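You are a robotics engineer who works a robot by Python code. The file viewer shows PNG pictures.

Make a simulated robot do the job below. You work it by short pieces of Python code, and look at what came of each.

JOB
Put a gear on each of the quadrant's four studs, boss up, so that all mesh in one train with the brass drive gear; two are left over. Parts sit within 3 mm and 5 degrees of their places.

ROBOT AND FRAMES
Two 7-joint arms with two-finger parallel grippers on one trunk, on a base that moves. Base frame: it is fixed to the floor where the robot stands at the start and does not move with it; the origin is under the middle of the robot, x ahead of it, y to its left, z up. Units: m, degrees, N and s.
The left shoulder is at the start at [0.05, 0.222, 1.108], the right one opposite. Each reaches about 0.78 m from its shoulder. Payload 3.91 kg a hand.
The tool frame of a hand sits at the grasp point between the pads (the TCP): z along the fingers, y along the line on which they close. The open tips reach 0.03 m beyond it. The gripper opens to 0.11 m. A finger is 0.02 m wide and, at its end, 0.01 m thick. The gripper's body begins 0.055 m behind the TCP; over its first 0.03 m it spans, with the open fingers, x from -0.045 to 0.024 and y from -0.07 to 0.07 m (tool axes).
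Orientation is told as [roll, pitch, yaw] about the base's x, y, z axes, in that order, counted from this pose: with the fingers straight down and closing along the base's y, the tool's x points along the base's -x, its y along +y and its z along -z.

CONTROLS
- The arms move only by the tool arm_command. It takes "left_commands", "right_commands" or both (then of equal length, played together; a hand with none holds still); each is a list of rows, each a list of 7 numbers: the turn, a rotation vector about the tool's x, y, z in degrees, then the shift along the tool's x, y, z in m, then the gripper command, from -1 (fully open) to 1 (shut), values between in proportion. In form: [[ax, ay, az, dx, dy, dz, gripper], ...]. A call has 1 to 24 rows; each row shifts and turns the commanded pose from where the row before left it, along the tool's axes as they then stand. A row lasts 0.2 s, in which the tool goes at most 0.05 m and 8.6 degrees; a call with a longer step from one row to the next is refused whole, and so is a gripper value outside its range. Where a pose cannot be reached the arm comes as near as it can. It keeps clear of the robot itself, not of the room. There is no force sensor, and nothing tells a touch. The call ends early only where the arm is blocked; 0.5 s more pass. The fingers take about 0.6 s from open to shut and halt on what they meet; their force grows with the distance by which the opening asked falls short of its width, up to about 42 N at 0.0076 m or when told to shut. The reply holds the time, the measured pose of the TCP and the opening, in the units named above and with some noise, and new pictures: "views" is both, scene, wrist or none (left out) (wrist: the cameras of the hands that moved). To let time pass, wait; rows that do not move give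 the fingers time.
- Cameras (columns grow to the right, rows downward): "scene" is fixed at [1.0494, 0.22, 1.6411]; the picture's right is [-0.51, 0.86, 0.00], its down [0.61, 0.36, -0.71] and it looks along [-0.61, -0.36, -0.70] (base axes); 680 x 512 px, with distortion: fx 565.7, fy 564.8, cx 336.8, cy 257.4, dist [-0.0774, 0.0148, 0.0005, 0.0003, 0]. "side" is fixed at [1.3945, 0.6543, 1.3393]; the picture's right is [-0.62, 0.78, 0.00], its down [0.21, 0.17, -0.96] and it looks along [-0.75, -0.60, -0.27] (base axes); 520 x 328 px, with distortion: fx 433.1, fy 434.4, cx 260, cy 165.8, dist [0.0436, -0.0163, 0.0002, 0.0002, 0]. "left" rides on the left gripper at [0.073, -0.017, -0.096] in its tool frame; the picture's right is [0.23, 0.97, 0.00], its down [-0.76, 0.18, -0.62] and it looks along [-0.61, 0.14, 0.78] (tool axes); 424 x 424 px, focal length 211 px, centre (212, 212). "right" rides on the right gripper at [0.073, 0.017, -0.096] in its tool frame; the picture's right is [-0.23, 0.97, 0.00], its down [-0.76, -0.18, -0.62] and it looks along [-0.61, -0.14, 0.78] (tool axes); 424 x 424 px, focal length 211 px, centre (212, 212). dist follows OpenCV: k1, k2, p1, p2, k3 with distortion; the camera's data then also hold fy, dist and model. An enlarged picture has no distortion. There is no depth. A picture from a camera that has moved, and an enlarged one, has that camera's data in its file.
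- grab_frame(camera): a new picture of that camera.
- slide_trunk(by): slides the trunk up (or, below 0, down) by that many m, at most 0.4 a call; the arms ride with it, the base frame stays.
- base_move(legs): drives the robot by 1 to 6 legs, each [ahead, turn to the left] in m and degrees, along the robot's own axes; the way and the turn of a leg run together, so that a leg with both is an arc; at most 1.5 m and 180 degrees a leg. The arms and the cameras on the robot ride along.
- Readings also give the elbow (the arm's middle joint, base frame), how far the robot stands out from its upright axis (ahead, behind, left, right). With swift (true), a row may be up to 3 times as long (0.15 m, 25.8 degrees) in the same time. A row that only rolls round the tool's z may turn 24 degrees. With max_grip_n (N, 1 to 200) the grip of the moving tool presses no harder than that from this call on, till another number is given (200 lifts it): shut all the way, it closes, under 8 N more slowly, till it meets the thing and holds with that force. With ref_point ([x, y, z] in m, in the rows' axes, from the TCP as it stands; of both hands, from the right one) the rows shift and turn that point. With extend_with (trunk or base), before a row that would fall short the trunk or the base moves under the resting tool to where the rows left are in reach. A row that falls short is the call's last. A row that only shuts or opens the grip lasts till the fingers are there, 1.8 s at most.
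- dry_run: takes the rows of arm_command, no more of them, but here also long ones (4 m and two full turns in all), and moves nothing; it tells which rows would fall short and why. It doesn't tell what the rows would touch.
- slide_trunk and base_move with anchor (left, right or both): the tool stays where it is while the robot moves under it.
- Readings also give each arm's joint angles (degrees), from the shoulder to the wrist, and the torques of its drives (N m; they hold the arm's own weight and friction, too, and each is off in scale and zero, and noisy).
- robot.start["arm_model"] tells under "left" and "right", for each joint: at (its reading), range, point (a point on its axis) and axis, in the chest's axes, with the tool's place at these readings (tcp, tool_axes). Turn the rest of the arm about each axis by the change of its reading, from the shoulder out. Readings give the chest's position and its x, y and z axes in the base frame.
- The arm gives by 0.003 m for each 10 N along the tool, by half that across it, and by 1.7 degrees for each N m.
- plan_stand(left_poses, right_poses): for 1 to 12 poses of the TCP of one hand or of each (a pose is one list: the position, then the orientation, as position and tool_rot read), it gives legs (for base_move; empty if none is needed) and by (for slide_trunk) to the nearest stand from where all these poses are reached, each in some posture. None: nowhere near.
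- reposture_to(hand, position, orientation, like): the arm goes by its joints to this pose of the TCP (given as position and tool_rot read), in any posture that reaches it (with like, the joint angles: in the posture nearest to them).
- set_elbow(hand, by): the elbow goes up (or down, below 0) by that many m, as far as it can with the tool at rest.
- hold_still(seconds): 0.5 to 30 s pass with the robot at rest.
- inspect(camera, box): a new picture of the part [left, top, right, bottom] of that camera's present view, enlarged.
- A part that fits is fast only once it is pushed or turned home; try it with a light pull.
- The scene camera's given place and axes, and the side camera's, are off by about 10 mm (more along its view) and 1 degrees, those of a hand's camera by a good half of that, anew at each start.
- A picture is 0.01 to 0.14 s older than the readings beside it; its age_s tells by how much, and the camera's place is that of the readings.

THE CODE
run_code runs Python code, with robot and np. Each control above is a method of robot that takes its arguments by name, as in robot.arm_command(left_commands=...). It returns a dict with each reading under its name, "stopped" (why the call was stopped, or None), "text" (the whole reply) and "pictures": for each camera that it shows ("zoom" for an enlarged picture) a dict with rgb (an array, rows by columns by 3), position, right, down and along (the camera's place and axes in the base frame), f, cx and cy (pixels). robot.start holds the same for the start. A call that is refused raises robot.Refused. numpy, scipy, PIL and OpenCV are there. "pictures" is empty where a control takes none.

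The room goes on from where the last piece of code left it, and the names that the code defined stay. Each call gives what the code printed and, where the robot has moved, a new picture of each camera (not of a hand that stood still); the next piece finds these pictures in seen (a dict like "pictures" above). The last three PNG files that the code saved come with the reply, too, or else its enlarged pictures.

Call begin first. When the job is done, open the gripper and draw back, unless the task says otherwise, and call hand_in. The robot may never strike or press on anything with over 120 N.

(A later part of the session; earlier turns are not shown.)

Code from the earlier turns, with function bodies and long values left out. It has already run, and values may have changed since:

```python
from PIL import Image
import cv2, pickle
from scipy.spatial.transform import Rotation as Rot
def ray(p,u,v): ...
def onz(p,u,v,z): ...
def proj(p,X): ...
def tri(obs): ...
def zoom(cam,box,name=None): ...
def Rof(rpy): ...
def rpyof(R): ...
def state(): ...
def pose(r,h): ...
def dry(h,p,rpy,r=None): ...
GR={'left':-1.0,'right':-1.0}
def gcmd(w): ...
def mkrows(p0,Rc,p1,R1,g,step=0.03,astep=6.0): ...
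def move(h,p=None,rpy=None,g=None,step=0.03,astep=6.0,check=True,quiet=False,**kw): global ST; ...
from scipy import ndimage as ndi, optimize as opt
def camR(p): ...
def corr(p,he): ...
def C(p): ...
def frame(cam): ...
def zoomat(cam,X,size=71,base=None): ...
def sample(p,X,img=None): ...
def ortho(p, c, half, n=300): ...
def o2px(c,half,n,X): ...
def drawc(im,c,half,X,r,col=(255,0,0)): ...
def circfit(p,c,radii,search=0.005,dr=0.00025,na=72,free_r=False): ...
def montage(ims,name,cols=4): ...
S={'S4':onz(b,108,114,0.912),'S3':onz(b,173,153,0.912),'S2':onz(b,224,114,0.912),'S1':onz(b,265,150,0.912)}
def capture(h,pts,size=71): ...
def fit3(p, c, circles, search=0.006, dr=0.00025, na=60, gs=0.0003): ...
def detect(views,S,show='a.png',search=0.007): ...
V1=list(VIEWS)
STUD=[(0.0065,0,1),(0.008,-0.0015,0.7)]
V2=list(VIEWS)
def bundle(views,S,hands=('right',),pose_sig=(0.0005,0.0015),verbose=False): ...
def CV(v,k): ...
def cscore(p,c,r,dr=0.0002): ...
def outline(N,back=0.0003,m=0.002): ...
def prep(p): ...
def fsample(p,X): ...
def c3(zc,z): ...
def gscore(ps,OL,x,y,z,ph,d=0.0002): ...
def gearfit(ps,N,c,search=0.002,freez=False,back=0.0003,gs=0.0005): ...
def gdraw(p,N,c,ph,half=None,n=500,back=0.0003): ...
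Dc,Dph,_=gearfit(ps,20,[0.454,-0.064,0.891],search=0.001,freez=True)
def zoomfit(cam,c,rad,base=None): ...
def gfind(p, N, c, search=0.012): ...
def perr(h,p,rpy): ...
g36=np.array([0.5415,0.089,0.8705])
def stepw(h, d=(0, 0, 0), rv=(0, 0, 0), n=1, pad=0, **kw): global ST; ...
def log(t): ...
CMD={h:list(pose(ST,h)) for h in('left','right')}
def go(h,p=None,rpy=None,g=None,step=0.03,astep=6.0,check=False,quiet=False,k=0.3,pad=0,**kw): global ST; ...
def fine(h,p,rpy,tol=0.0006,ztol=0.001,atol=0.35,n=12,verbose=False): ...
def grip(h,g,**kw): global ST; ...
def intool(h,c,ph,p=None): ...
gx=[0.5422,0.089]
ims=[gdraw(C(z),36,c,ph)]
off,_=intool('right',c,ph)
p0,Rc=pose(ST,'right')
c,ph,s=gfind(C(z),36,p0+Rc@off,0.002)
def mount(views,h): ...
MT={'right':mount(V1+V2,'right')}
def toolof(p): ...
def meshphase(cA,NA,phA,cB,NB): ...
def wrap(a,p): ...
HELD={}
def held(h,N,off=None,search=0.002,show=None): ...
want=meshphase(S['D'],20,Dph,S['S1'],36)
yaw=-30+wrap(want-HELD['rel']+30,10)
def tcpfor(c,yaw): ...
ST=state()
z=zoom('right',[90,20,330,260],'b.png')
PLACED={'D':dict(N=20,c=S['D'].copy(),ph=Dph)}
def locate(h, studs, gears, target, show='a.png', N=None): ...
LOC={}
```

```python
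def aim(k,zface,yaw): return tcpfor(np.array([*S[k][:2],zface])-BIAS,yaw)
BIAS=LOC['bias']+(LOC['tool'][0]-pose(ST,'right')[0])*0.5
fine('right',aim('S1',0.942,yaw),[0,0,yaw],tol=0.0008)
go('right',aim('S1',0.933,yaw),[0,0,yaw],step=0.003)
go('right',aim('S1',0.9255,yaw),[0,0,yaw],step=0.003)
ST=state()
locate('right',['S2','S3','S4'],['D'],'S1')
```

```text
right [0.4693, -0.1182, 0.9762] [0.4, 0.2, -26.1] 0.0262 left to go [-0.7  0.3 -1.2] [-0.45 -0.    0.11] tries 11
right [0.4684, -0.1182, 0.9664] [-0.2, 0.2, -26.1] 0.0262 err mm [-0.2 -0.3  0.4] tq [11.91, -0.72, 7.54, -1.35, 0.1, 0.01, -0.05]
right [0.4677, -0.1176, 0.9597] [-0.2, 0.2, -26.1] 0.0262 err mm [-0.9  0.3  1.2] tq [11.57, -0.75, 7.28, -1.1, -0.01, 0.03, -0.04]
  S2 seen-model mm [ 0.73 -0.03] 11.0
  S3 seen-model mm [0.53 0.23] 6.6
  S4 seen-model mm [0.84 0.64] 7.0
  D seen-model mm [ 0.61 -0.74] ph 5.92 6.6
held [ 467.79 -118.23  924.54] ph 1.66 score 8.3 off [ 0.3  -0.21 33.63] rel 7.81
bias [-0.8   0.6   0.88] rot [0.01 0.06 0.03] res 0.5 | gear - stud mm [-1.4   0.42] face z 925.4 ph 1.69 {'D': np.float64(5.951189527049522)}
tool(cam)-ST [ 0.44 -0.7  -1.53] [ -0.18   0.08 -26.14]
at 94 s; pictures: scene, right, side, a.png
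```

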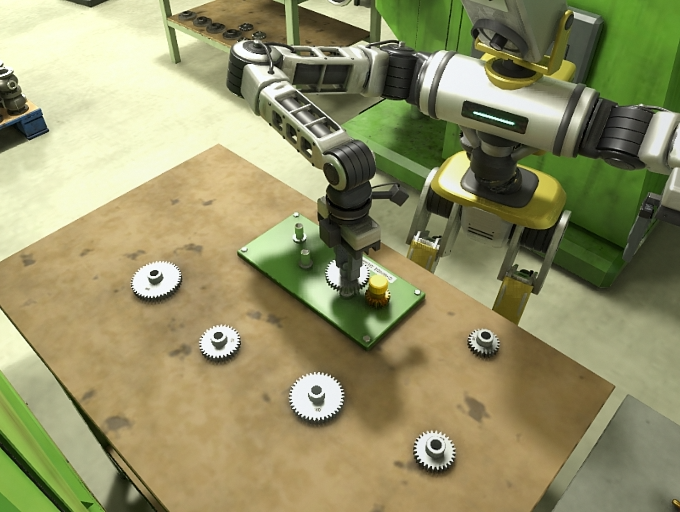

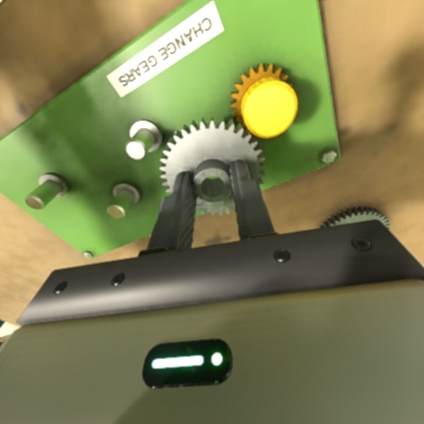

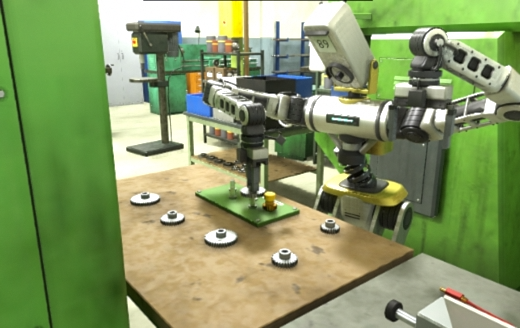

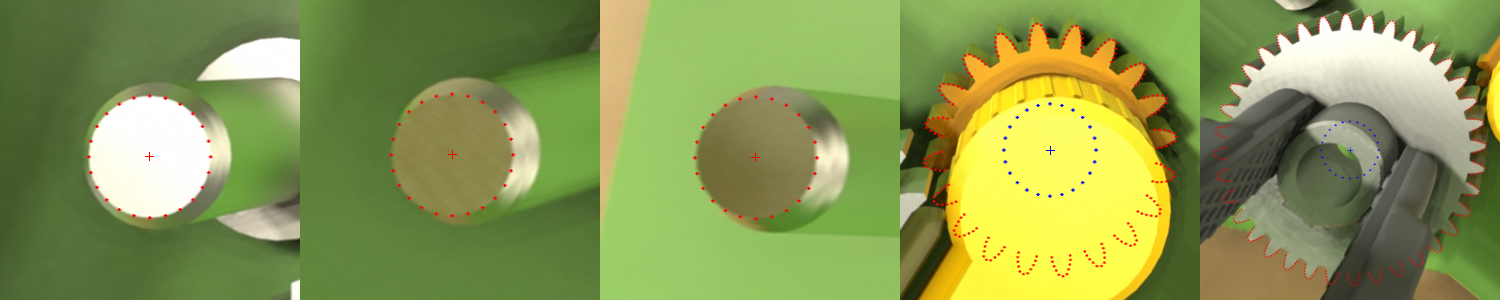

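```python
print(ST['right_position'],ST['right_tool_rot'])
for v in V1+V2:
    f=v['full'];f['cam']='right';t,Rc=toolof(f);p0,Rs=pose(v['st'],'right')
    zt=[toolof(z)[0] for z in v['z'].values() if z is not None]
    print('cam-ST',np.round((t-p0)*1000,1),'spread',np.round(np.ptp(zt+[t],axis=0)*1000,1),'bundle corr',np.round((camR(f)@v['d'][1]+np.cross(camR(f)@v['d'][0],t-f['position']))*1000,1))
for i in range(4):
    ST=state();f=frame('right');print(ST['right_position'],ST['right_tool_rot'],np.round(toolof(f)[0],4))
```

```text
[0.4678, -0.1174, 0.9597] [-0.2, 0.2, -26.1]
cam-ST [ 1.6 -0.2  1.3] spread [0. 0. 0.] bundle corr [-0.4  0.  -0.7]
cam-ST [-0.3  0.8  0.1] spread [0. 0. 0.] bundle corr [-0.4 -0.5 -0.2]
cam-ST [-0.5 -1.4  1.1] spread [0. 0. 0.] bundle corr [-0.1  0.9 -1.1]
cam-ST [1.  1.8 1.2] spread [0. 0. 0.] bundle corr [-0.8 -0.5 -0.5]
cam-ST [ 1.   0.2 -0.1] spread [0. 0. 0.] bundle corr [-0.1 -1.1  0.1]
cam-ST [-0.4  1.1  0.8] spread [0. 0. 0.] bundle corr [ 0.4 -0.1 -0.3]
cam-ST [-0.7 -0.4 -0.3] spread [0. 0. 0.] bundle corr [-0.1  0.7 -0.1]
cam-ST [1.  0.6 0.2] spread [0. 0. 0.] bundle corr [-0.3 -0.4 -0.5]
cam-ST [ 0.4 -0.9  0.8] spread [0. 0. 0.] bundle corr [-0.4  0.4 -0.9]
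cam-ST [-0.2  0.2 -0.5] spread [0. 0. 0.] bundle corr [-0.   0.   0.3]
cam-ST [ 0.3 -0.9  0.7] spread [0. 0. 0.] bundle corr [-0.1 -0.4  0.6]
cam-ST [-0.3 -1.7  0.4] spread [0. 0. 0.] bundle corr [-0.6  0.6 -0.4]
cam-ST [-1.9  0.2 -0.7] spread [0. 0. 0.] bundle corr [ 0.6 -0.2  0.9]
cam-ST [-0.4  0.  -1.2] spread [0. 0. 0.] bundle corr [0.2 0.5 0.5]
cam-ST [ 0.2 -0.4 -0.9] spread [0. 0. 0.] bundle corr [-0.5 -0.4  0.1]
cam-ST [-1.4  1.1 -1. ] spread [0. 0. 0.] bundle corr [ 1.  -0.2  0.6]
cam-ST [-1.2 -1.3 -0.2] spread [0. 0. 0.] bundle corr [0.8 0.3 0. ]
cam-ST [-1.9  0.2 -1.3] spread [0. 0. 0.] bundle corr [0.7 0.2 1.5]
[0.4678, -0.1174, 0.9597] [-0.2, 0.2, -26.1] [ 0.4683 -0.1181  0.9582]
[0.4678, -0.1174, 0.9597] [-0.2, 0.2, -26.1] [ 0.4683 -0.1181  0.9582]
[0.4678, -0.1174, 0.9597] [-0.2, 0.2, -26.1] [ 0.4683 -0.1181  0.9582]
[0.4678, -0.1174, 0.9597] [-0.2, 0.2, -26.1] [ 0.4683 -0.1181  0.9582]
at 96 s; pictures: scene, side
```

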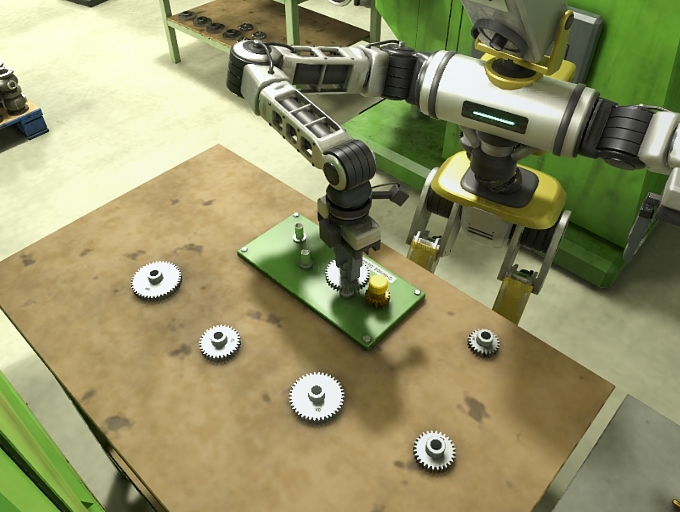

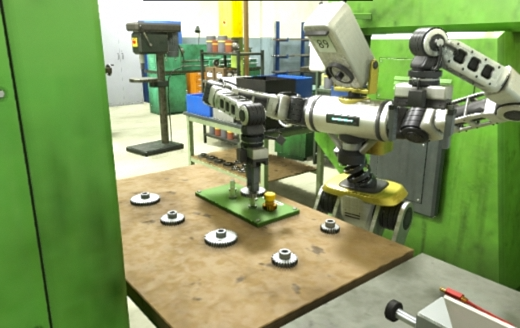

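```python
def nudge(h,d=(0,0,0),dyaw=0,step=0.002,pad=1,tilt=(0,0)):
    p0,Rc=CMD[h]
    R1=Rot.from_rotvec([tilt[0],tilt[1],dyaw],degrees=True).as_matrix()@Rc
    go(h,p0+np.array(d),rpyof(R1),step=step,astep=2,k=0,pad=pad)
def err(k): return (LOC['c']-S[k])[:2]
for i in range(3):
    e=err('S1')
    if np.linalg.norm(e)<0.0003: break
    nudge('right',[-e[0],-e[1],0])
    locate('right',['S2','S3','S4'],['D'],'S1',show=None)
```

```text
right [0.4702, -0.1172, 0.9588] [-0.2, 0.2, -26.2] 0.0262 err mm [ 0.4  1.  -0.1] tq [11.33, -0.54, 7.31, -1.12, 0.02, 0.13, -0.08]
  S2 seen-model mm [2.06 0.52] 11.1
  S3 seen-model mm [2.05 0.27] 6.6
  S4 seen-model mm [1.88 0.18] 7.2
  D seen-model mm [2.22 0.65] ph 5.87 6.7
held [ 469.99 -117.2   925.94] ph 1.63 score 8.1 off [ 0.27 -0.21 33.66] rel 7.82
bias [-2.03 -0.66 -0.38] rot [0.03 0.04 0.04] res 0.4 | gear - stud mm [-0.42  0.19] face z 925.6 ph 1.67 {'D': np.float64(5.9096952915515955)}
tool(cam)-ST [0.24 0.12 0.8 ] [ -0.16   0.13 -26.19]
right [0.47, -0.1171, 0.9587] [-0.2, 0.2, -26.1] 0.0262 err mm [-0.2  1.3 -0.2] tq [11.89, -0.22, 7.39, -1.07, 0.02, 0.09, 0.02]
  S2 seen-model mm [1.18 0.64] 11.1
  S3 seen-model mm [1.24 0.3 ] 6.5
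  S4 seen-model mm [1.02 0.12] 7.2
  D seen-model mm [1.32 0.94] ph 5.91 6.7
held [ 469.71 -117.09  925.87] ph 1.67 score 8.1 off [ 0.29 -0.21 33.64] rel 7.82
bias [-1.11 -0.93 -0.6 ] rot [0.03 0.03 0.01] res 0.3 | gear - stud mm [0.21 0.04] face z 925.3 ph 1.69 {'D': np.float64(5.923977324338659)}
tool(cam)-ST [0.17 0.14 0.81] [ -0.17   0.13 -26.15]
at 97 s; pictures: scene, side, 348_zoom.png, 349_zoom.png, 351_zoom.png
```

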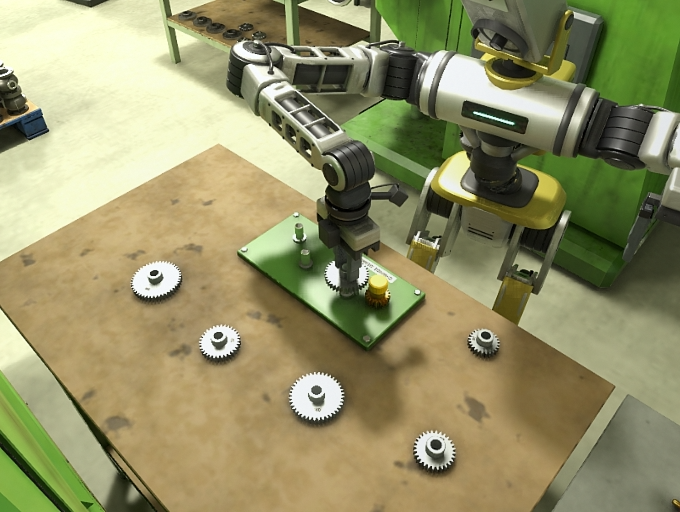

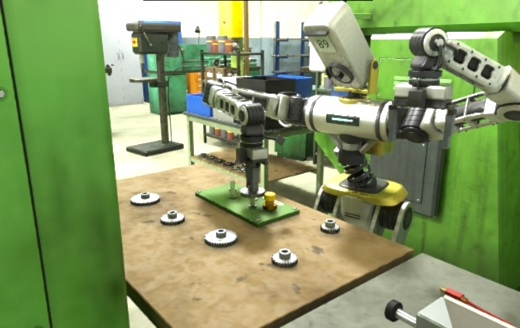

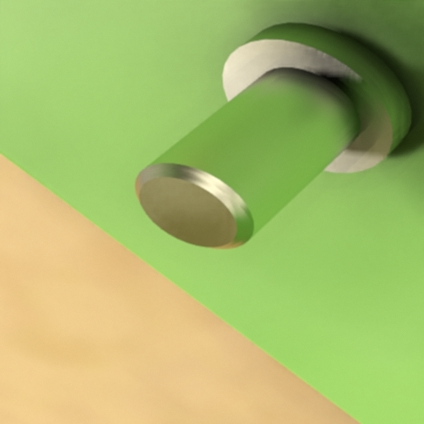

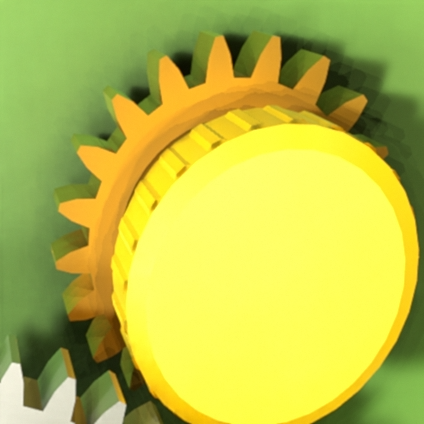

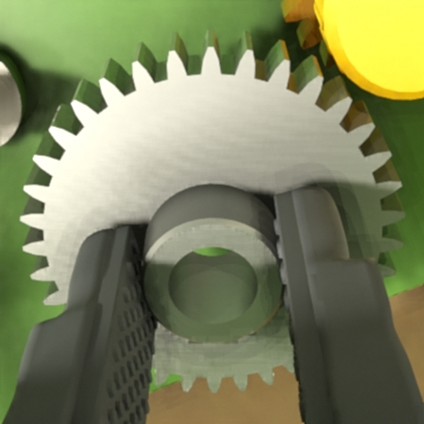

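```python
for dz in (-0.003,-0.004,-0.006,-0.006):
    z0=LOC['c'][2];e=err('S1')
    nudge('right',[-0.5*e[0],-0.5*e[1],dz],step=0.0015)
    locate('right',['S2','S3','S4'],['D'],'S1')
    if LOC['c'][2]-z0>dz+0.0015: print('held up');break
print('want',meshphase(S['D'],20,LOC['phs']['D'],S['S1'],36))
z=zoom('right',[150,60,310,220],'b.png')
```

```text
right [0.4695, -0.1188, 0.9571] [-0.2, 0.2, -26.1] 0.0262 err mm [-0.6 -0.4  1.2] tq [11.43, -0.05, 7.14, -1.2, -0.1, -0.04, -0.09]
  S2 seen-model mm [0.17 0.52] 11.1
  S3 seen-model mm [0.17 0.49] 6.7
  S4 seen-model mm [0.19 0.48] 7.4
  D seen-model mm [0.13 0.47] ph 5.94 6.7
held [ 469.13 -117.68  922.48] ph 1.73 score 8.1 off [ 0.28 -0.22 33.65] rel 7.82
bias [-0.16 -0.49  0.02] rot [ 0.01  0.   -0.01] res 0.2 | gear - stud mm [ 0.59 -0.12] face z 922.5 ph 1.72 {'D': np.float64(5.932808703758542)}
tool(cam)-ST [ 0.12  1.23 -0.97] [ -0.17   0.19 -26.09]
right [0.4692, -0.1179, 0.9528] [-0.2, 0.2, -26.1] 0.0262 err mm [-0.6  0.5  0.9] tq [11.72, -0.58, 7.45, -0.76, -0.02, 0.0, 0.02]
  S2 seen-model mm [-0.25  1.96] 11.1
  S3 seen-model mm [-0.37  2.29] 6.3
  S4 seen-model mm [-0.08  2.56] 7.4
  D seen-model mm [-0.41  1.52] ph 5.97 6.4
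held [ 468.48 -116.83  918.47] ph 1.7 score 8.1 off [ 0.26 -0.22 33.68] rel 7.81
bias [ 0.21 -1.55  0.68] rot [-0.04 -0.01 -0.01] res 0.2 | gear - stud mm [ 0.3  -0.32] face z 919.1 ph 1.69 {'D': np.float64(5.955303745199264)}
tool(cam)-ST [-0.23  1.15 -0.66] [ -0.11   0.25 -26.11]
right [0.4697, -0.1186, 0.9463] [-0.2, 0.2, -26.1] 0.0262 err mm [ 0.1 -0.4  0.4] tq [11.96, -0.46, 7.53, -0.89, 0.02, 0.09, -0.03]
  S2 seen-model mm [-0.11  0.9 ] 10.8
  S3 seen-model mm [-0.42  1.37] 6.3
  S4 seen-model mm [-0.02  1.87] 7.5
  D seen-model mm [-0.26 -0.07] ph 5.88 6.2
held [ 468.64 -118.07  911.66] ph 1.67 score 8.2 off [ 0.31 -0.19 33.59] rel 7.85
bias [-0.01 -0.08  1.22] rot [0.   0.   0.06] res 0.5 | gear - stud mm [ 0.25 -0.09] face z 912.9 ph 1.73 {'D': np.float64(5.944308762461295)}
tool(cam)-ST [-0.55  0.62 -1.05] [ -0.19   0.18 -26.18]
right [0.4696, -0.1185, 0.9405] [-0.2, 0.2, -26.1] 0.0262 err mm [ 0.1 -0.3  0.6] tq [11.84, -0.11, 6.98, -0.99, -0.23, 0.08, -0.02]
  S2 seen-model mm [-0.32  1.07] 10.6
  S3 seen-model mm [-0.6   1.79] 6.3
  S4 seen-model mm [0.02 2.38] 7.3
  D seen-model mm [-0.65 -0.12] ph 5.81 5.9
held [ 468.44 -118.31  905.64] ph 1.72 score 8.0 off [ 0.25 -0.22 33.68] rel 7.83
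bias [ 0.18 -0.05  1.59] rot [-0.01 -0.   -0.  ] res 0.5 | gear - stud mm [ 0.23 -0.3 ] face z 907.2 ph 1.72 {'D': np.float64(5.806237099408541)}
tool(cam)-ST [-0.67  0.26 -1.18] [ -0.12   0.27 -26.11]
want 1.7671672971208565
at 102 s; pictures: scene, right, side, a.png, b.png
```

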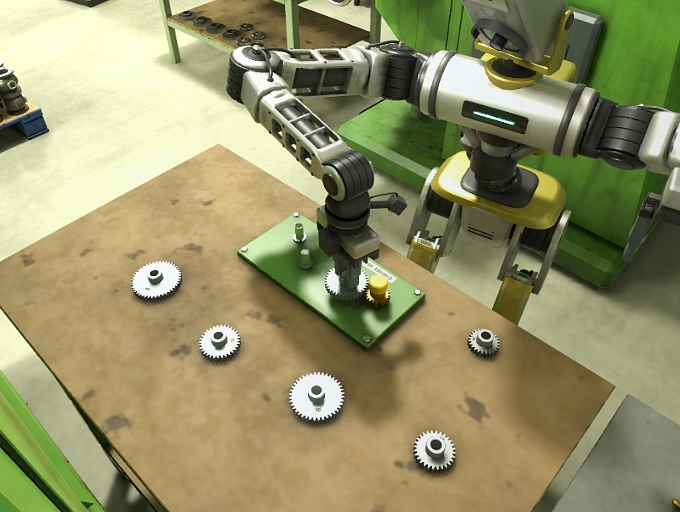

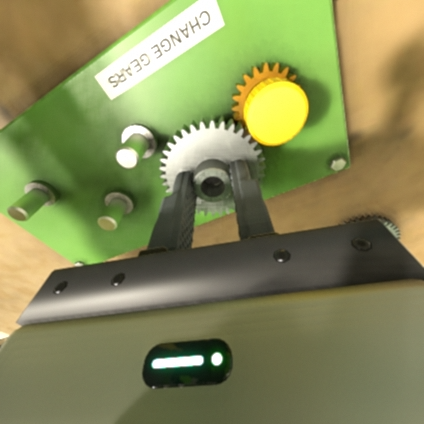

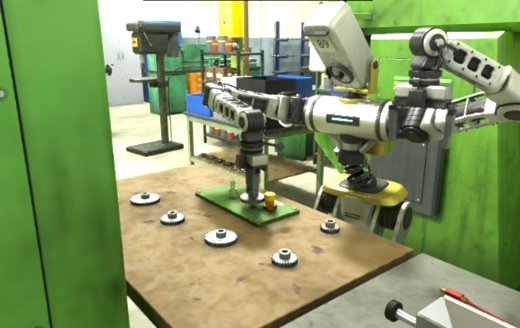

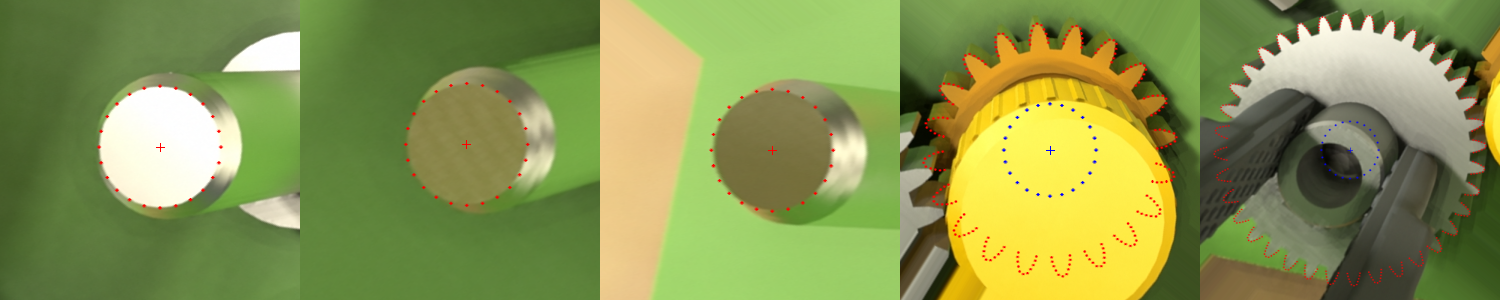

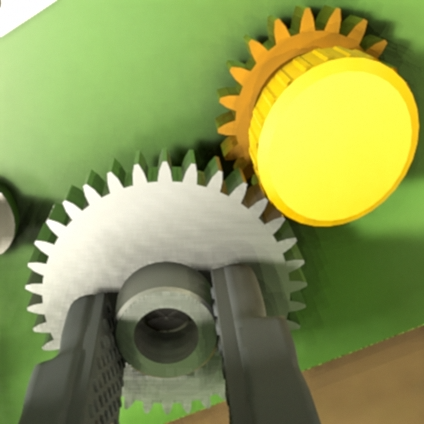

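```python
for zt in (0.9025,0.899,0.8945,0.8912):
    z0=LOC['c'][2];e=err('S1');dz=zt-z0
    nudge('right',[-0.3*e[0],-0.3*e[1],dz],step=0.0015)
    locate('right',['S2','S3','S4'],['D'],'S1')
    if LOC['c'][2]-z0>dz+0.0013: print('held up');break
z=zoom('right',[150,60,310,220],'b.png')
```

```text
right [0.4696, -0.1188, 0.9352] [-0.2, 0.2, -26.1] 0.0262 err mm [ 0.2 -0.7  0.1] tq [11.6, 0.12, 7.32, -0.74, -0.14, -0.02, 0.01]
  S2 seen-model mm [-0.55 -0.17] 10.8
  S3 seen-model mm [-0.46 -0.19] 6.1
  S4 seen-model mm [-0.4  -0.08] 7.5
  D seen-model mm [-0.62 -0.15] ph 6.0 6.5
held [ 467.96 -118.55  901.75] ph 1.79 score 8.2 off [ 0.28 -0.21 33.66] rel 7.83
bias [ 0.54  0.16 -0.  ] rot [-0.01  0.03 -0.04] res 0.5 | gear - stud mm [ 0.11 -0.33] face z 901.7 ph 1.75 {'D': np.float64(5.96118904798068)}
tool(cam)-ST [-1.18  0.31  0.2 ] [ -0.09   0.19 -26.04]
right [0.4692, -0.1181, 0.9321] [-0.2, 0.2, -26.1] 0.0262 err mm [-0.2 -0.1 -0.3] tq [11.57, -0.08, 7.32, -0.75, -0.13, -0.02, -0.01]
  S2 seen-model mm [-0.33 -0.59] 10.7
  S3 seen-model mm [-0.17 -1.  ] 6.1
  S4 seen-model mm [-0.48 -1.3 ] 6.9
  D seen-model mm [-0.22 -0.09] ph 6.0 6.4
held [ 468.19 -118.53  899.69] ph 1.76 score 8.1 off [ 0.25 -0.21 33.7 ] rel 7.86
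bias [ 0.38  0.15 -0.67] rot [0.03 0.   0.  ] res 0.2 | gear - stud mm [ 0.18 -0.33] face z 899.0 ph 1.76 {'D': np.float64(6.0019275460751516)}
tool(cam)-ST [-0.53 -0.33  1.28] [ -0.16   0.23 -26.1 ]
right [0.4694, -0.118, 0.9294] [-0.2, 0.2, -26.1] 0.0262 err mm [ 0.1 -0.1  1.5] tq [11.5, -0.18, 7.18, -1.0, -0.12, 0.02, -0.04]
  S2 seen-model mm [0.15 1.66] 10.6
  S3 seen-model mm [0.06 1.72] 5.9
  S4 seen-model mm [0.14 1.88] 5.9
  D seen-model mm [0.13 1.27] ph 5.89 6.9
held [ 468.86 -116.93  895.07] ph 1.7 score 8.0 off [ 0.26 -0.22 33.69] rel 7.84
bias [-0.2  -1.36  0.32] rot [0.01 0.01 0.03] res 0.5 | gear - stud mm [ 0.28 -0.22] face z 895.4 ph 1.73 {'D': np.float64(5.924186075319056)}
tool(cam)-ST [-0.08  1.19 -0.65] [ -0.16   0.17 -26.14]
right [0.4697, -0.1186, 0.9258] [-0.2, 0.2, -26.1] 0.0262 err mm [ 0.4 -0.8  2.1] tq [11.49, -0.14, 7.25, -0.66, -0.16, -0.05, 0.0]
  S2 seen-model mm [ 1.17 -0.15] 10.7
  S3 seen-model mm [ 1.24 -0.49] 6.0
  D seen-model mm [ 1.28 -0.  ] ph 5.89 6.8
held [ 469.87 -118.15  891.51] ph 1.7 score 8.2 off [ 0.27 -0.22 33.7 ] rel 7.83
bias [-1.16 -0.02 -0.35] rot [0.05 0.05 0.01] res 0.4 | gear - stud mm [ 0.33 -0.11] face z 891.2 ph 1.71 {'D': np.float64(5.900145801450091)}
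tool(cam)-ST [ 0.61  0.58 -0.59] [ -0.15   0.12 -26.13]
at 106 s; pictures: scene, right, side, a.png, b.png
```

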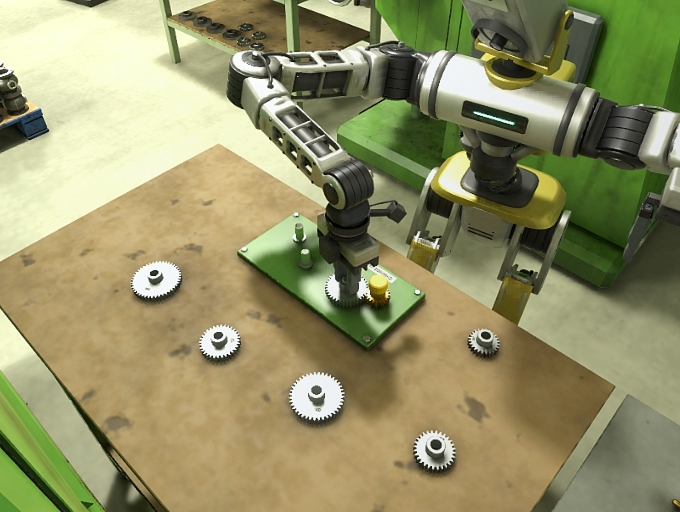

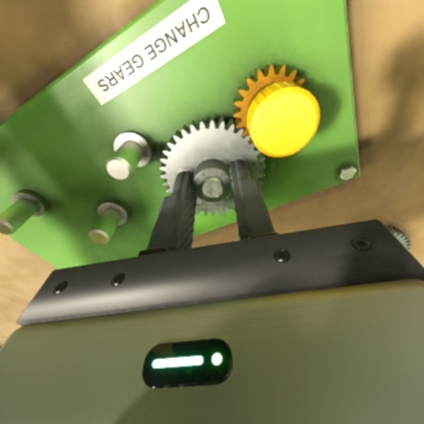

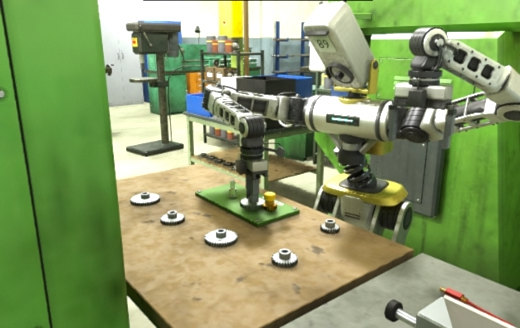

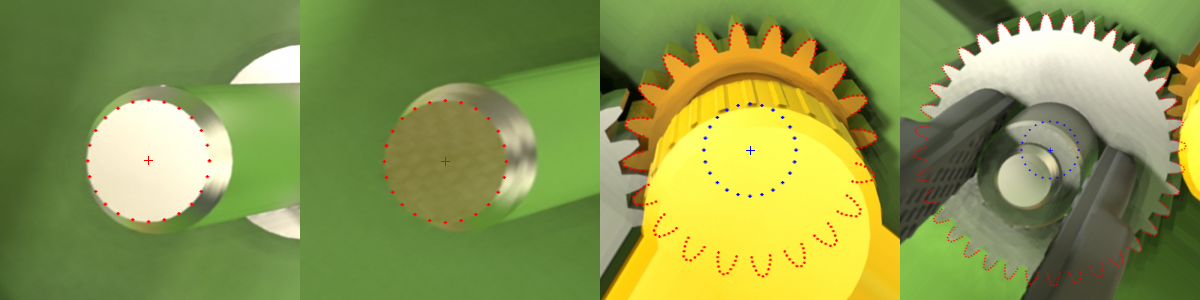

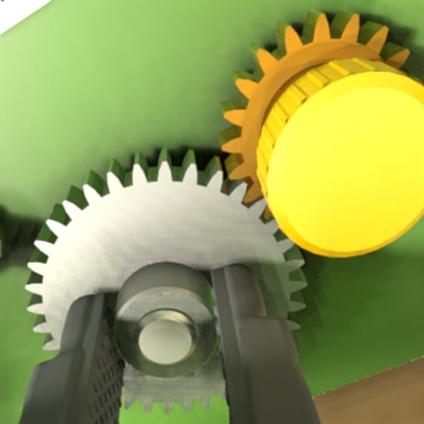

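```python
grip('right',gcmd(0.042))
nudge('right',[0,0,0.03],step=0.006)
nudge('right',[0,0,0.045],step=0.015)
ST=state()
z=zoomfit('right',[*S['S1'][:2],0.891],0.05)
c,ph,s=gearfit([C(z)],36,[*S['S1'][:2],0.891],search=0.002,freez=True,back=0.0005);print(c,ph,s)
PLACED['S1']=dict(N=36,c=np.array([*S['S1'][:2],0.8911]),ph=ph)
ims=[gdraw(C(z),36,c,ph)]
g24=np.array([0.437,0.128,0.871])
go('right',[0.44,0.125,1.0],[0,0,-30],g=gcmd(0.05),step=0.025,check=True,k=0.2);ST=state()
z=zoomfit('right',g24,0.045)
c,ph,s=gfind(C(z),24,g24);print(c,ph,s);ims.append(gdraw(C(z),24,c,ph));g24=c
montage(ims,'a.png',2)
```

```text
grip 0.0421 [0.4698, -0.1185, 0.9259] [-0.1, 0.2, -26.1] None
right [0.4696, -0.1176, 0.9537] [-0.2, 0.2, -26.1] 0.0421 err mm [0.3 0.2 0. ] tq [11.01, -0.8, 6.54, -0.6, 0.08, 0.12, 0.02]
right [0.4688, -0.1177, 0.9976] [-0.2, 0.2, -26.1] 0.0421 err mm [-0.5  0.1 -1.1] tq [10.34, -0.33, 6.18, -0.66, -0.03, 0.01, 0.02]
[ 0.46911126 -0.11860781  0.89120905] 1.6905042133168058 10.287227602531441
right [0.4392, 0.1254, 1.0] [-0.4, 0.0, -29.7] 0.05 err mm [-0.8  0.4  0. ] tq [10.64, 2.82, 5.9, -0.95, -0.06, -0.04, 0.03]
[0.44258973 0.12911207 0.87082571] 13.364160768016307 10.856142007694974
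at 113 s; pictures: scene, right, side, a.png
```

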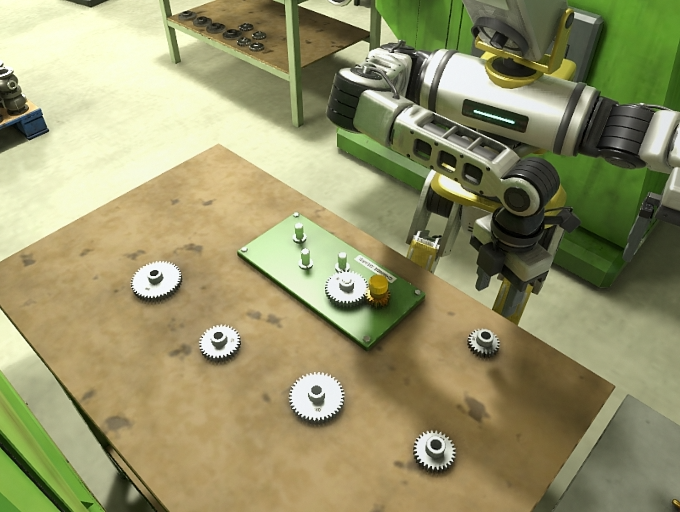

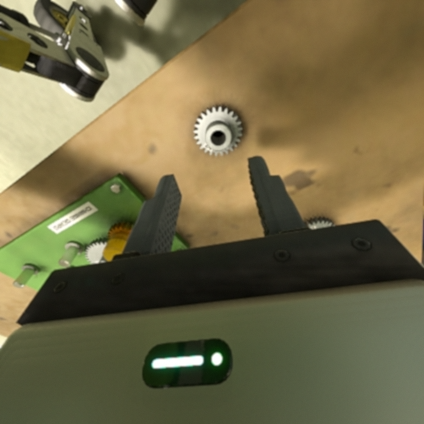

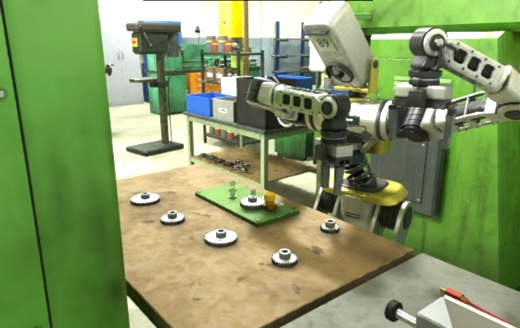

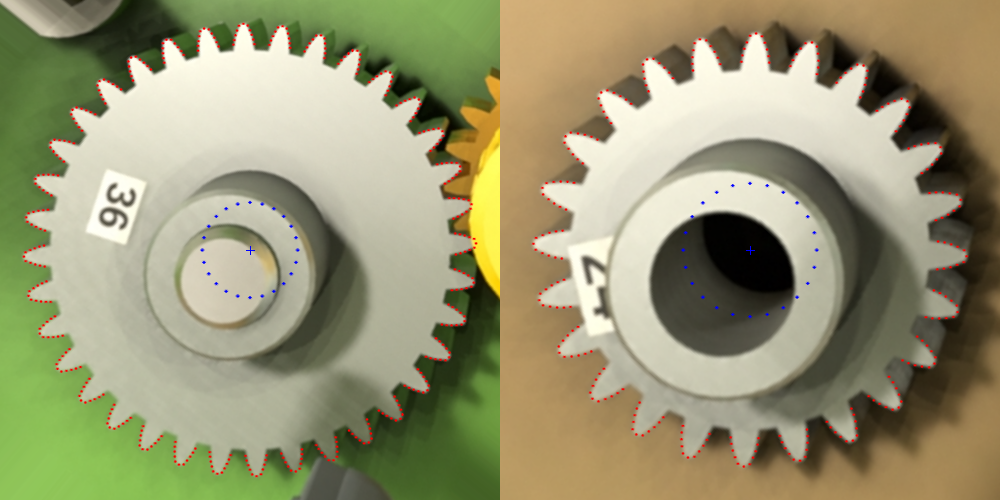

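```python
def see(h,N,c,search=0.003):
    z=zoomfit(h,c,N*0.001+0.006+search)
    c,ph,s=gfind(C(z),N,c,search);p0,Rc=toolof(z)
    print('gear',N,np.round(c*1000,1),'ph',round(ph,2),'score',round(s,1),'gear - tcp',np.round((c-p0)*1000,2),'rpy',np.round(rpyof(Rc),2))
    return c,c-p0,gdraw(C(z),N,c,ph,n=400)
def approach(h,N,c,yaw):
    go(h,[c[0],c[1],0.942],[0,0,yaw],g=gcmd(0.05),step=0.012,k=0.2,pad=1,check=True)
    c,d,im1=see(h,N,c)
    nudge(h,[d[0],d[1],d[2]+0.044],step=0.006)
    c,d,im2=see(h,N,c)
    nudge(h,[d[0],d[1],d[2]+0.0335],step=0.003)
    c,d,im3=see(h,N,c)
    montage([im1,im2,im3],'a.png',3)
    return c,d
c,d=approach('right',24,g24,-30)
```

```text
right [0.4426, 0.1294, 0.9417] [-0.3, 0.0, -29.7] 0.05 err mm [ 0.   0.3 -0.3] tq [10.56, 1.9, 5.72, -1.19, -0.03, 0.02, -0.06]
gear 24 [443.2 130.1 870.5] ph 13.34 score 11.1 gear - tcp [  1.06  -0.15 -70.05] rpy [ -0.31   0.03 -29.74]
right [0.4433, 0.1276, 0.9141] [-0.3, 0.0, -29.7] 0.05 err mm [-0.4 -1.4 -1.8] tq [10.65, 1.37, 5.81, -0.77, 0.01, 0.01, -0.03]
gear 24 [444.  129.2 869.4] ph 13.34 score 8.7 gear - tcp [ -0.13   1.09 -43.65] rpy [ -0.16  -0.03 -29.72]
right [0.4429, 0.1317, 0.9053] [-0.4, -0.1, -29.7] 0.05 err mm [-0.6  1.6 -0.4] tq [10.79, 1.43, 5.71, -0.79, -0.07, -0.02, 0.03]
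gear 24 [442.2 129.6 870.9] ph 13.26 score 8.9 gear - tcp [ -0.85  -0.94 -34.47] rpy [ -0.15   0.09 -29.75]
at 117 s; pictures: scene, right, side, a.png
```

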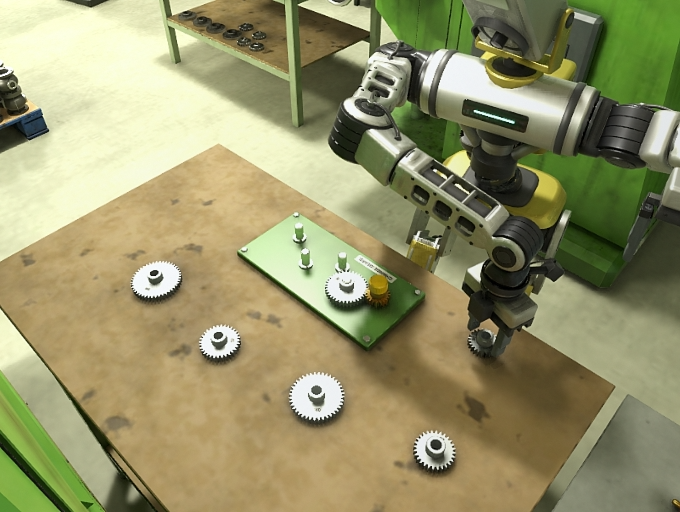

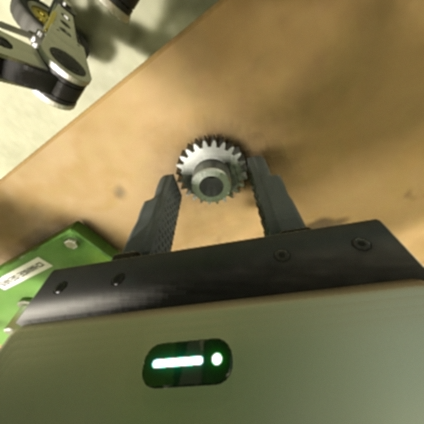

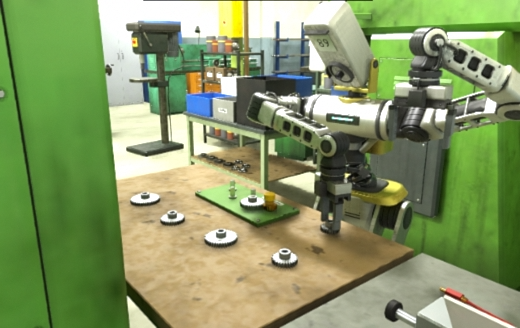

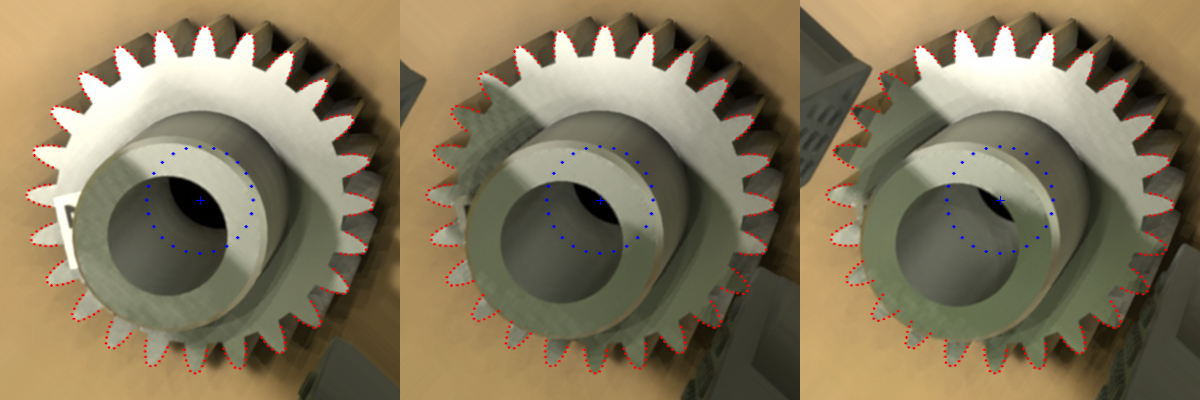

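```python
def trim(h,N,c,d):
    for i in range(3):
        if np.linalg.norm(d[:2])<0.0006 and abs(d[2]+0.0335)<0.001: break
        nudge(h,0.6*np.array([d[0],d[1],d[2]+0.0335]));c,d,_=see(h,N,c)
    return c,d
def take(h,N):
    grip(h,gcmd(0.034));grip(h,1.0,max_grip_n=200)
    nudge(h,[0,0,0.02],step=0.005)
    return held(h,N,np.array([0,0,0.0337]))
c,d=trim('right',24,c,d)
im=take('right',24)
assert 0.024<ST['right_grip_width']<0.028 and abs(HELD['off'][2]-0.0337)<0.002
nudge('right',[0,0,0.075],step=0.015)
want=meshphase(S['S1'],36,PLACED['S1']['ph'],S['S2'],24)
yaw=-35+wrap(want-HELD['rel']+35,15);print(want,yaw)
go('right',tcpfor([*S['S2'][:2],0.965],yaw),[0,0,yaw],step=0.02,check=True,k=0.2,pad=1)
go('right',tcpfor([*S['S2'][:2],0.935],yaw),[0,0,yaw],step=0.007,k=0.2,pad=1)
locate('right',['S1','S3','S4'],['S1','D'],'S2')
```

```text
right [0.4434, 0.1291, 0.9045] [-0.3, 0.0, -29.8] 0.05 err mm [ 0.4 -0.4 -0.7] tq [10.41, 2.11, 5.9, -0.97, -0.03, -0.02, 0.01]
gear 24 [441.7 127.7 871.2] ph 13.28 score 8.6 gear - tcp [-6.600e-01 -1.000e-02 -3.352e+01] rpy [ -0.15  -0.11 -29.76]
right [0.4421, 0.1285, 0.9046] [-0.3, 0.0, -29.8] 0.05 err mm [-0.5 -1.  -0.5] tq [11.17, 2.25, 6.11, -0.61, 0.07, 0.14, -0.05]
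gear 24 [442.8 129.6 871.4] ph 13.32 score 8.3 gear - tcp [ -0.36   0.36 -33.37] rpy [ -0.15   0.08 -29.75]
grip 0.0343 [0.4419, 0.1283, 0.9047] [0.2, -0.2, -29.8] None
grip 0.0256 [0.442, 0.1284, 0.9048] [0.2, -0.2, -29.8] None
right [0.4432, 0.1299, 0.9252] [0.2, -0.2, -29.8] 0.0256 err mm [0.6 0.4 0.1] tq [11.92, 2.11, 6.61, -0.91, 0.04, 0.1, -0.01]
held [442.41 129.82 890.05] ph 13.45 score 6.6 off [ 0.38 -0.23 34.23] rel 13.15
right [0.4421, 0.1276, 0.9999] [0.2, -0.3, -29.8] 0.0256 err mm [-0.5 -1.9 -0.2] tq [11.29, 3.54, 6.33, -1.26, 0.0, 0.05, -0.02]
9.630670266469792 -33.51556595090141
right [0.4206, -0.1541, 0.9984] [0.1, -0.2, -33.8] 0.0256 err mm [-0.9  0.8 -0.8] tq [9.36, -1.28, 6.24, -1.23, 0.01, 0.14, 0.01]
right [0.4208, -0.1549, 0.9673] [0.0, -0.2, -33.8] 0.0256 err mm [-0.7 -0.  -1.9] tq [9.49, -0.3, 6.43, -0.77, -0.05, 0.0, 0.03]
  S1 seen-model mm [-0.98  1.65] 8.5
  S3 seen-model mm [-0.25  2.17] 3.3
  S4 seen-model mm [-0.11  3.24] 6.1
  S1 seen-model mm [-0.68  1.54] ph 1.69 6.1
  D seen-model mm [-0.8   1.06] ph 5.68 7.1
held [ 420.82 -153.44  933.72] ph 9.59 score 6.9 off [ 0.4  -0.19 34.11] rel 13.23
bias [-0.07 -1.34  1.62] rot [-0.04  0.09 -0.05] res 3.9 | gear - stud mm [-0.3   0.09] face z 935.3 ph 9.54 {'S1': np.float64(1.6354002739806193), 'D': np.float64(5.629301264735158)}
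tool(cam)-ST [0.29 1.44 0.54] [  0.11  -0.27 -33.64]
at 127 s; pictures: scene, right, side, a.png
```

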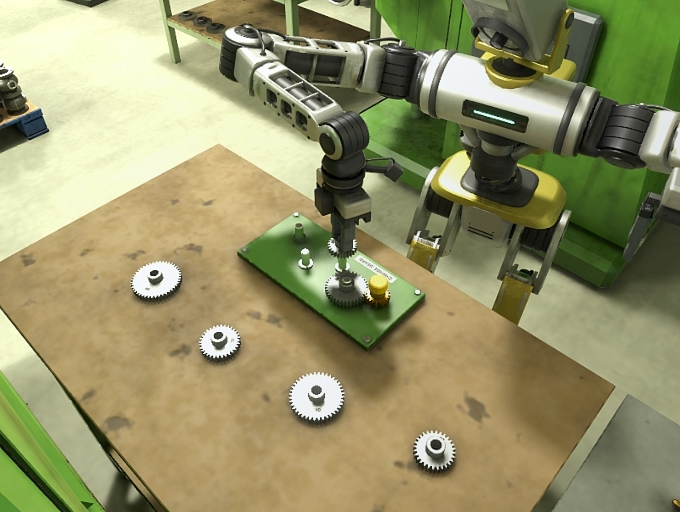

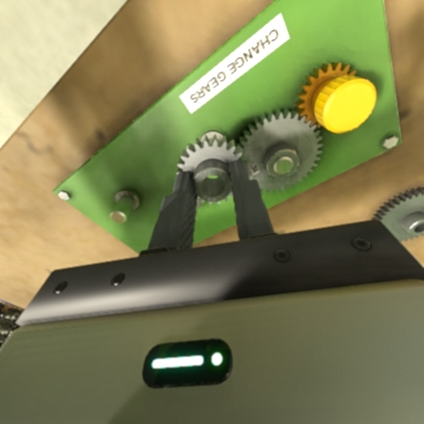

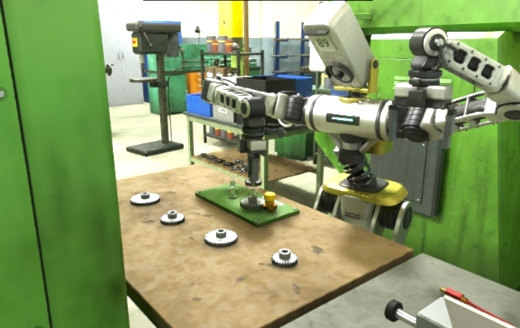

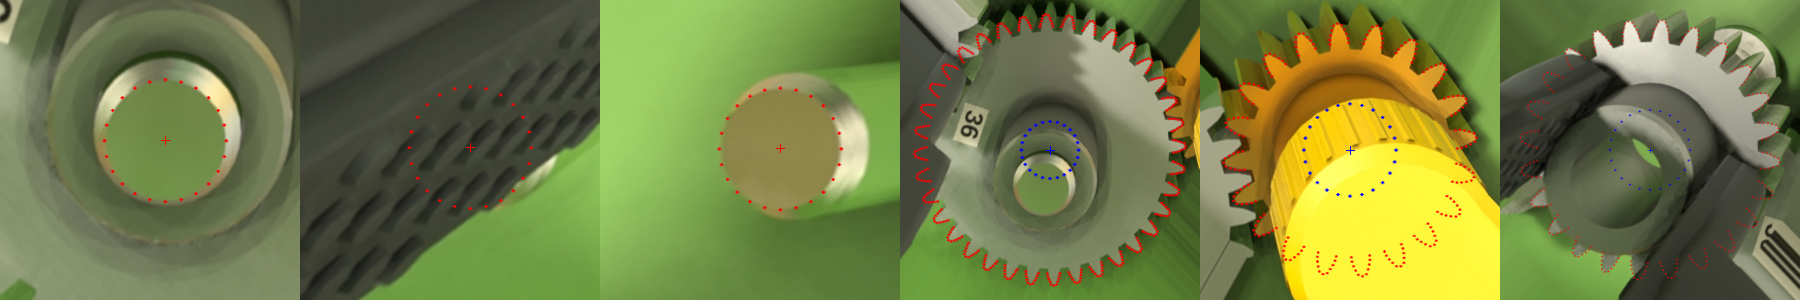

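```python
import io,contextlib
def loc(h,studs,gears,k,prev,N):
    buf=io.StringIO()
    with contextlib.redirect_stdout(buf): locate(h,studs,gears,k)
    t=buf.getvalue().splitlines();print('   ',[l for l in t if l.startswith('bias')][0][:150])
    want=meshphase(S[prev],PLACED[prev]['N'],LOC['phs'].get(prev,PLACED[prev]['ph']),S[k],N)
    LOC['dph']=wrap(want-LOC['ph'],360/N);print('    phase to go',round(LOC['dph'],2),'off',np.round(HELD['off']*1000,2))
_fit3=fit3
def fit3(p,c,circles,search=0.006,**kw): return _fit3(p,c,circles,search=max(search,0.0045),**kw)
def lower(h,studs,gears,k,prev,N,levels,gain=0.5):
    for zt in levels:
        z0=LOC['c'][2];e=err(k);dz=zt-z0
        nudge(h,[-gain*e[0],-gain*e[1],dz],dyaw=0.7*LOC['dph'] if z0>0.9045 else 0,step=0.002)
        loc(h,studs,gears,k,prev,N)
        if dz<0 and LOC['c'][2]-zt>0.0015: print('held up');return False
    return True
def centre(h,studs,gears,k,prev,N):
    for i in range(4):
        e=err(k)
        if np.linalg.norm(e)<0.0004: return True
        nudge(h,[-0.8*e[0],-0.8*e[1],0]);loc(h,studs,gears,k,prev,N)
    return np.linalg.norm(err(k))<0.0007
A=('right',['S1','S4'],['S1','D'],'S2','S1',24)
loc(*A)
if lower(*A,[0.925]) and centre(*A): lower(*A,[0.922,0.918,0.912,0.9065])
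z=zoom('right',[150,80,310,240],'b.png')
```

```text
bias [-0.12 -1.37  1.72] rot [-0.04  0.02 -0.03] res 1.2 | gear - stud mm [-0.35  0.06] face z 935.4 ph 9.57 {'S1': np.float64(1.6643537714801733), 'D
    phase to go 0.1 off [ 0.4  -0.19 34.11]
right [0.4219, -0.1541, 0.959] [0.0, -0.2, -33.8] 0.0256 err mm [0.4 0.8 0.6] tq [9.06, -0.68, 6.45, -0.54, -0.04, -0.03, -0.02]
    bias [ 0.03 -0.6   0.56] rot [-0.02  0.01 -0.04] res 1.2 | gear - stud mm [ 0.09 -0.01] face z 924.5 ph 9.53 {'S1': np.float64(1.6512113689048928), 'D
    phase to go 0.16 off [ 0.45 -0.2  34.  ]
right [0.4208, -0.1552, 0.9555] [0.0, -0.1, -33.1] 0.0256 err mm [-0.7 -0.3 -0.4] tq [9.25, -0.02, 6.3, -0.67, -0.06, -0.02, 0.02]
    bias [ 0.86 -0.12  0.3 ] rot [ 0.01 -0.02 -0.05] res 1.2 | gear - stud mm [-0.3  -0.31] face z 922.2 ph 10.13 {'S1': np.float64(1.6977196807898012), '
    phase to go -0.51 off [ 0.46 -0.18 33.99]
right [0.4218, -0.1551, 0.9503] [0.0, -0.2, -33.7] 0.0256 err mm [ 0.2 -0.3 -1.4] tq [9.52, -0.1, 6.26, -0.36, -0.03, 0.05, -0.06]
    bias [-0.13 -0.52  0.97] rot [-0.05  0.04 -0.  ] res 1.7 | gear - stud mm [-0.3   0.32] face z 917.7 ph 9.55 {'S1': np.float64(1.6743592462114025), 'D
    phase to go 0.1 off [ 0.4  -0.21 34.11]
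right [0.4213, -0.1545, 0.9454] [0.0, -0.2, -33.7] 0.0256 err mm [-0.5  0.4 -0.5] tq [9.49, -1.04, 6.16, -0.35, -0.06, 0.04, -0.01]
    bias [-0.6  -0.8   1.01] rot [-0.03  0.04 -0.08] res 1.2 | gear - stud mm [-0.33 -0.07] face z 912.4 ph 9.58 {'S1': np.float64(1.691888022639189), 'D'
    phase to go 0.05 off [ 0.41 -0.21 34.11]
right [0.4206, -0.1539, 0.9415] [0.1, -0.2, -33.7] 0.0256 err mm [-1.3  1.   1.4] tq [9.28, -0.94, 6.08, -0.57, 0.0, 0.18, -0.03]
    bias [ 0.29  0.75 -0.42] rot [ 0.1   0.01 -0.01] res 1.2 | gear - stud mm [-0.3  -0.08] face z 906.7 ph 9.64 {'S1': np.float64(1.687827038335343), 'D'
    phase to go -0.0 off [ 0.5  -0.15 33.93]
at 132 s; pictures: scene, right, side, a.png, b.png
```

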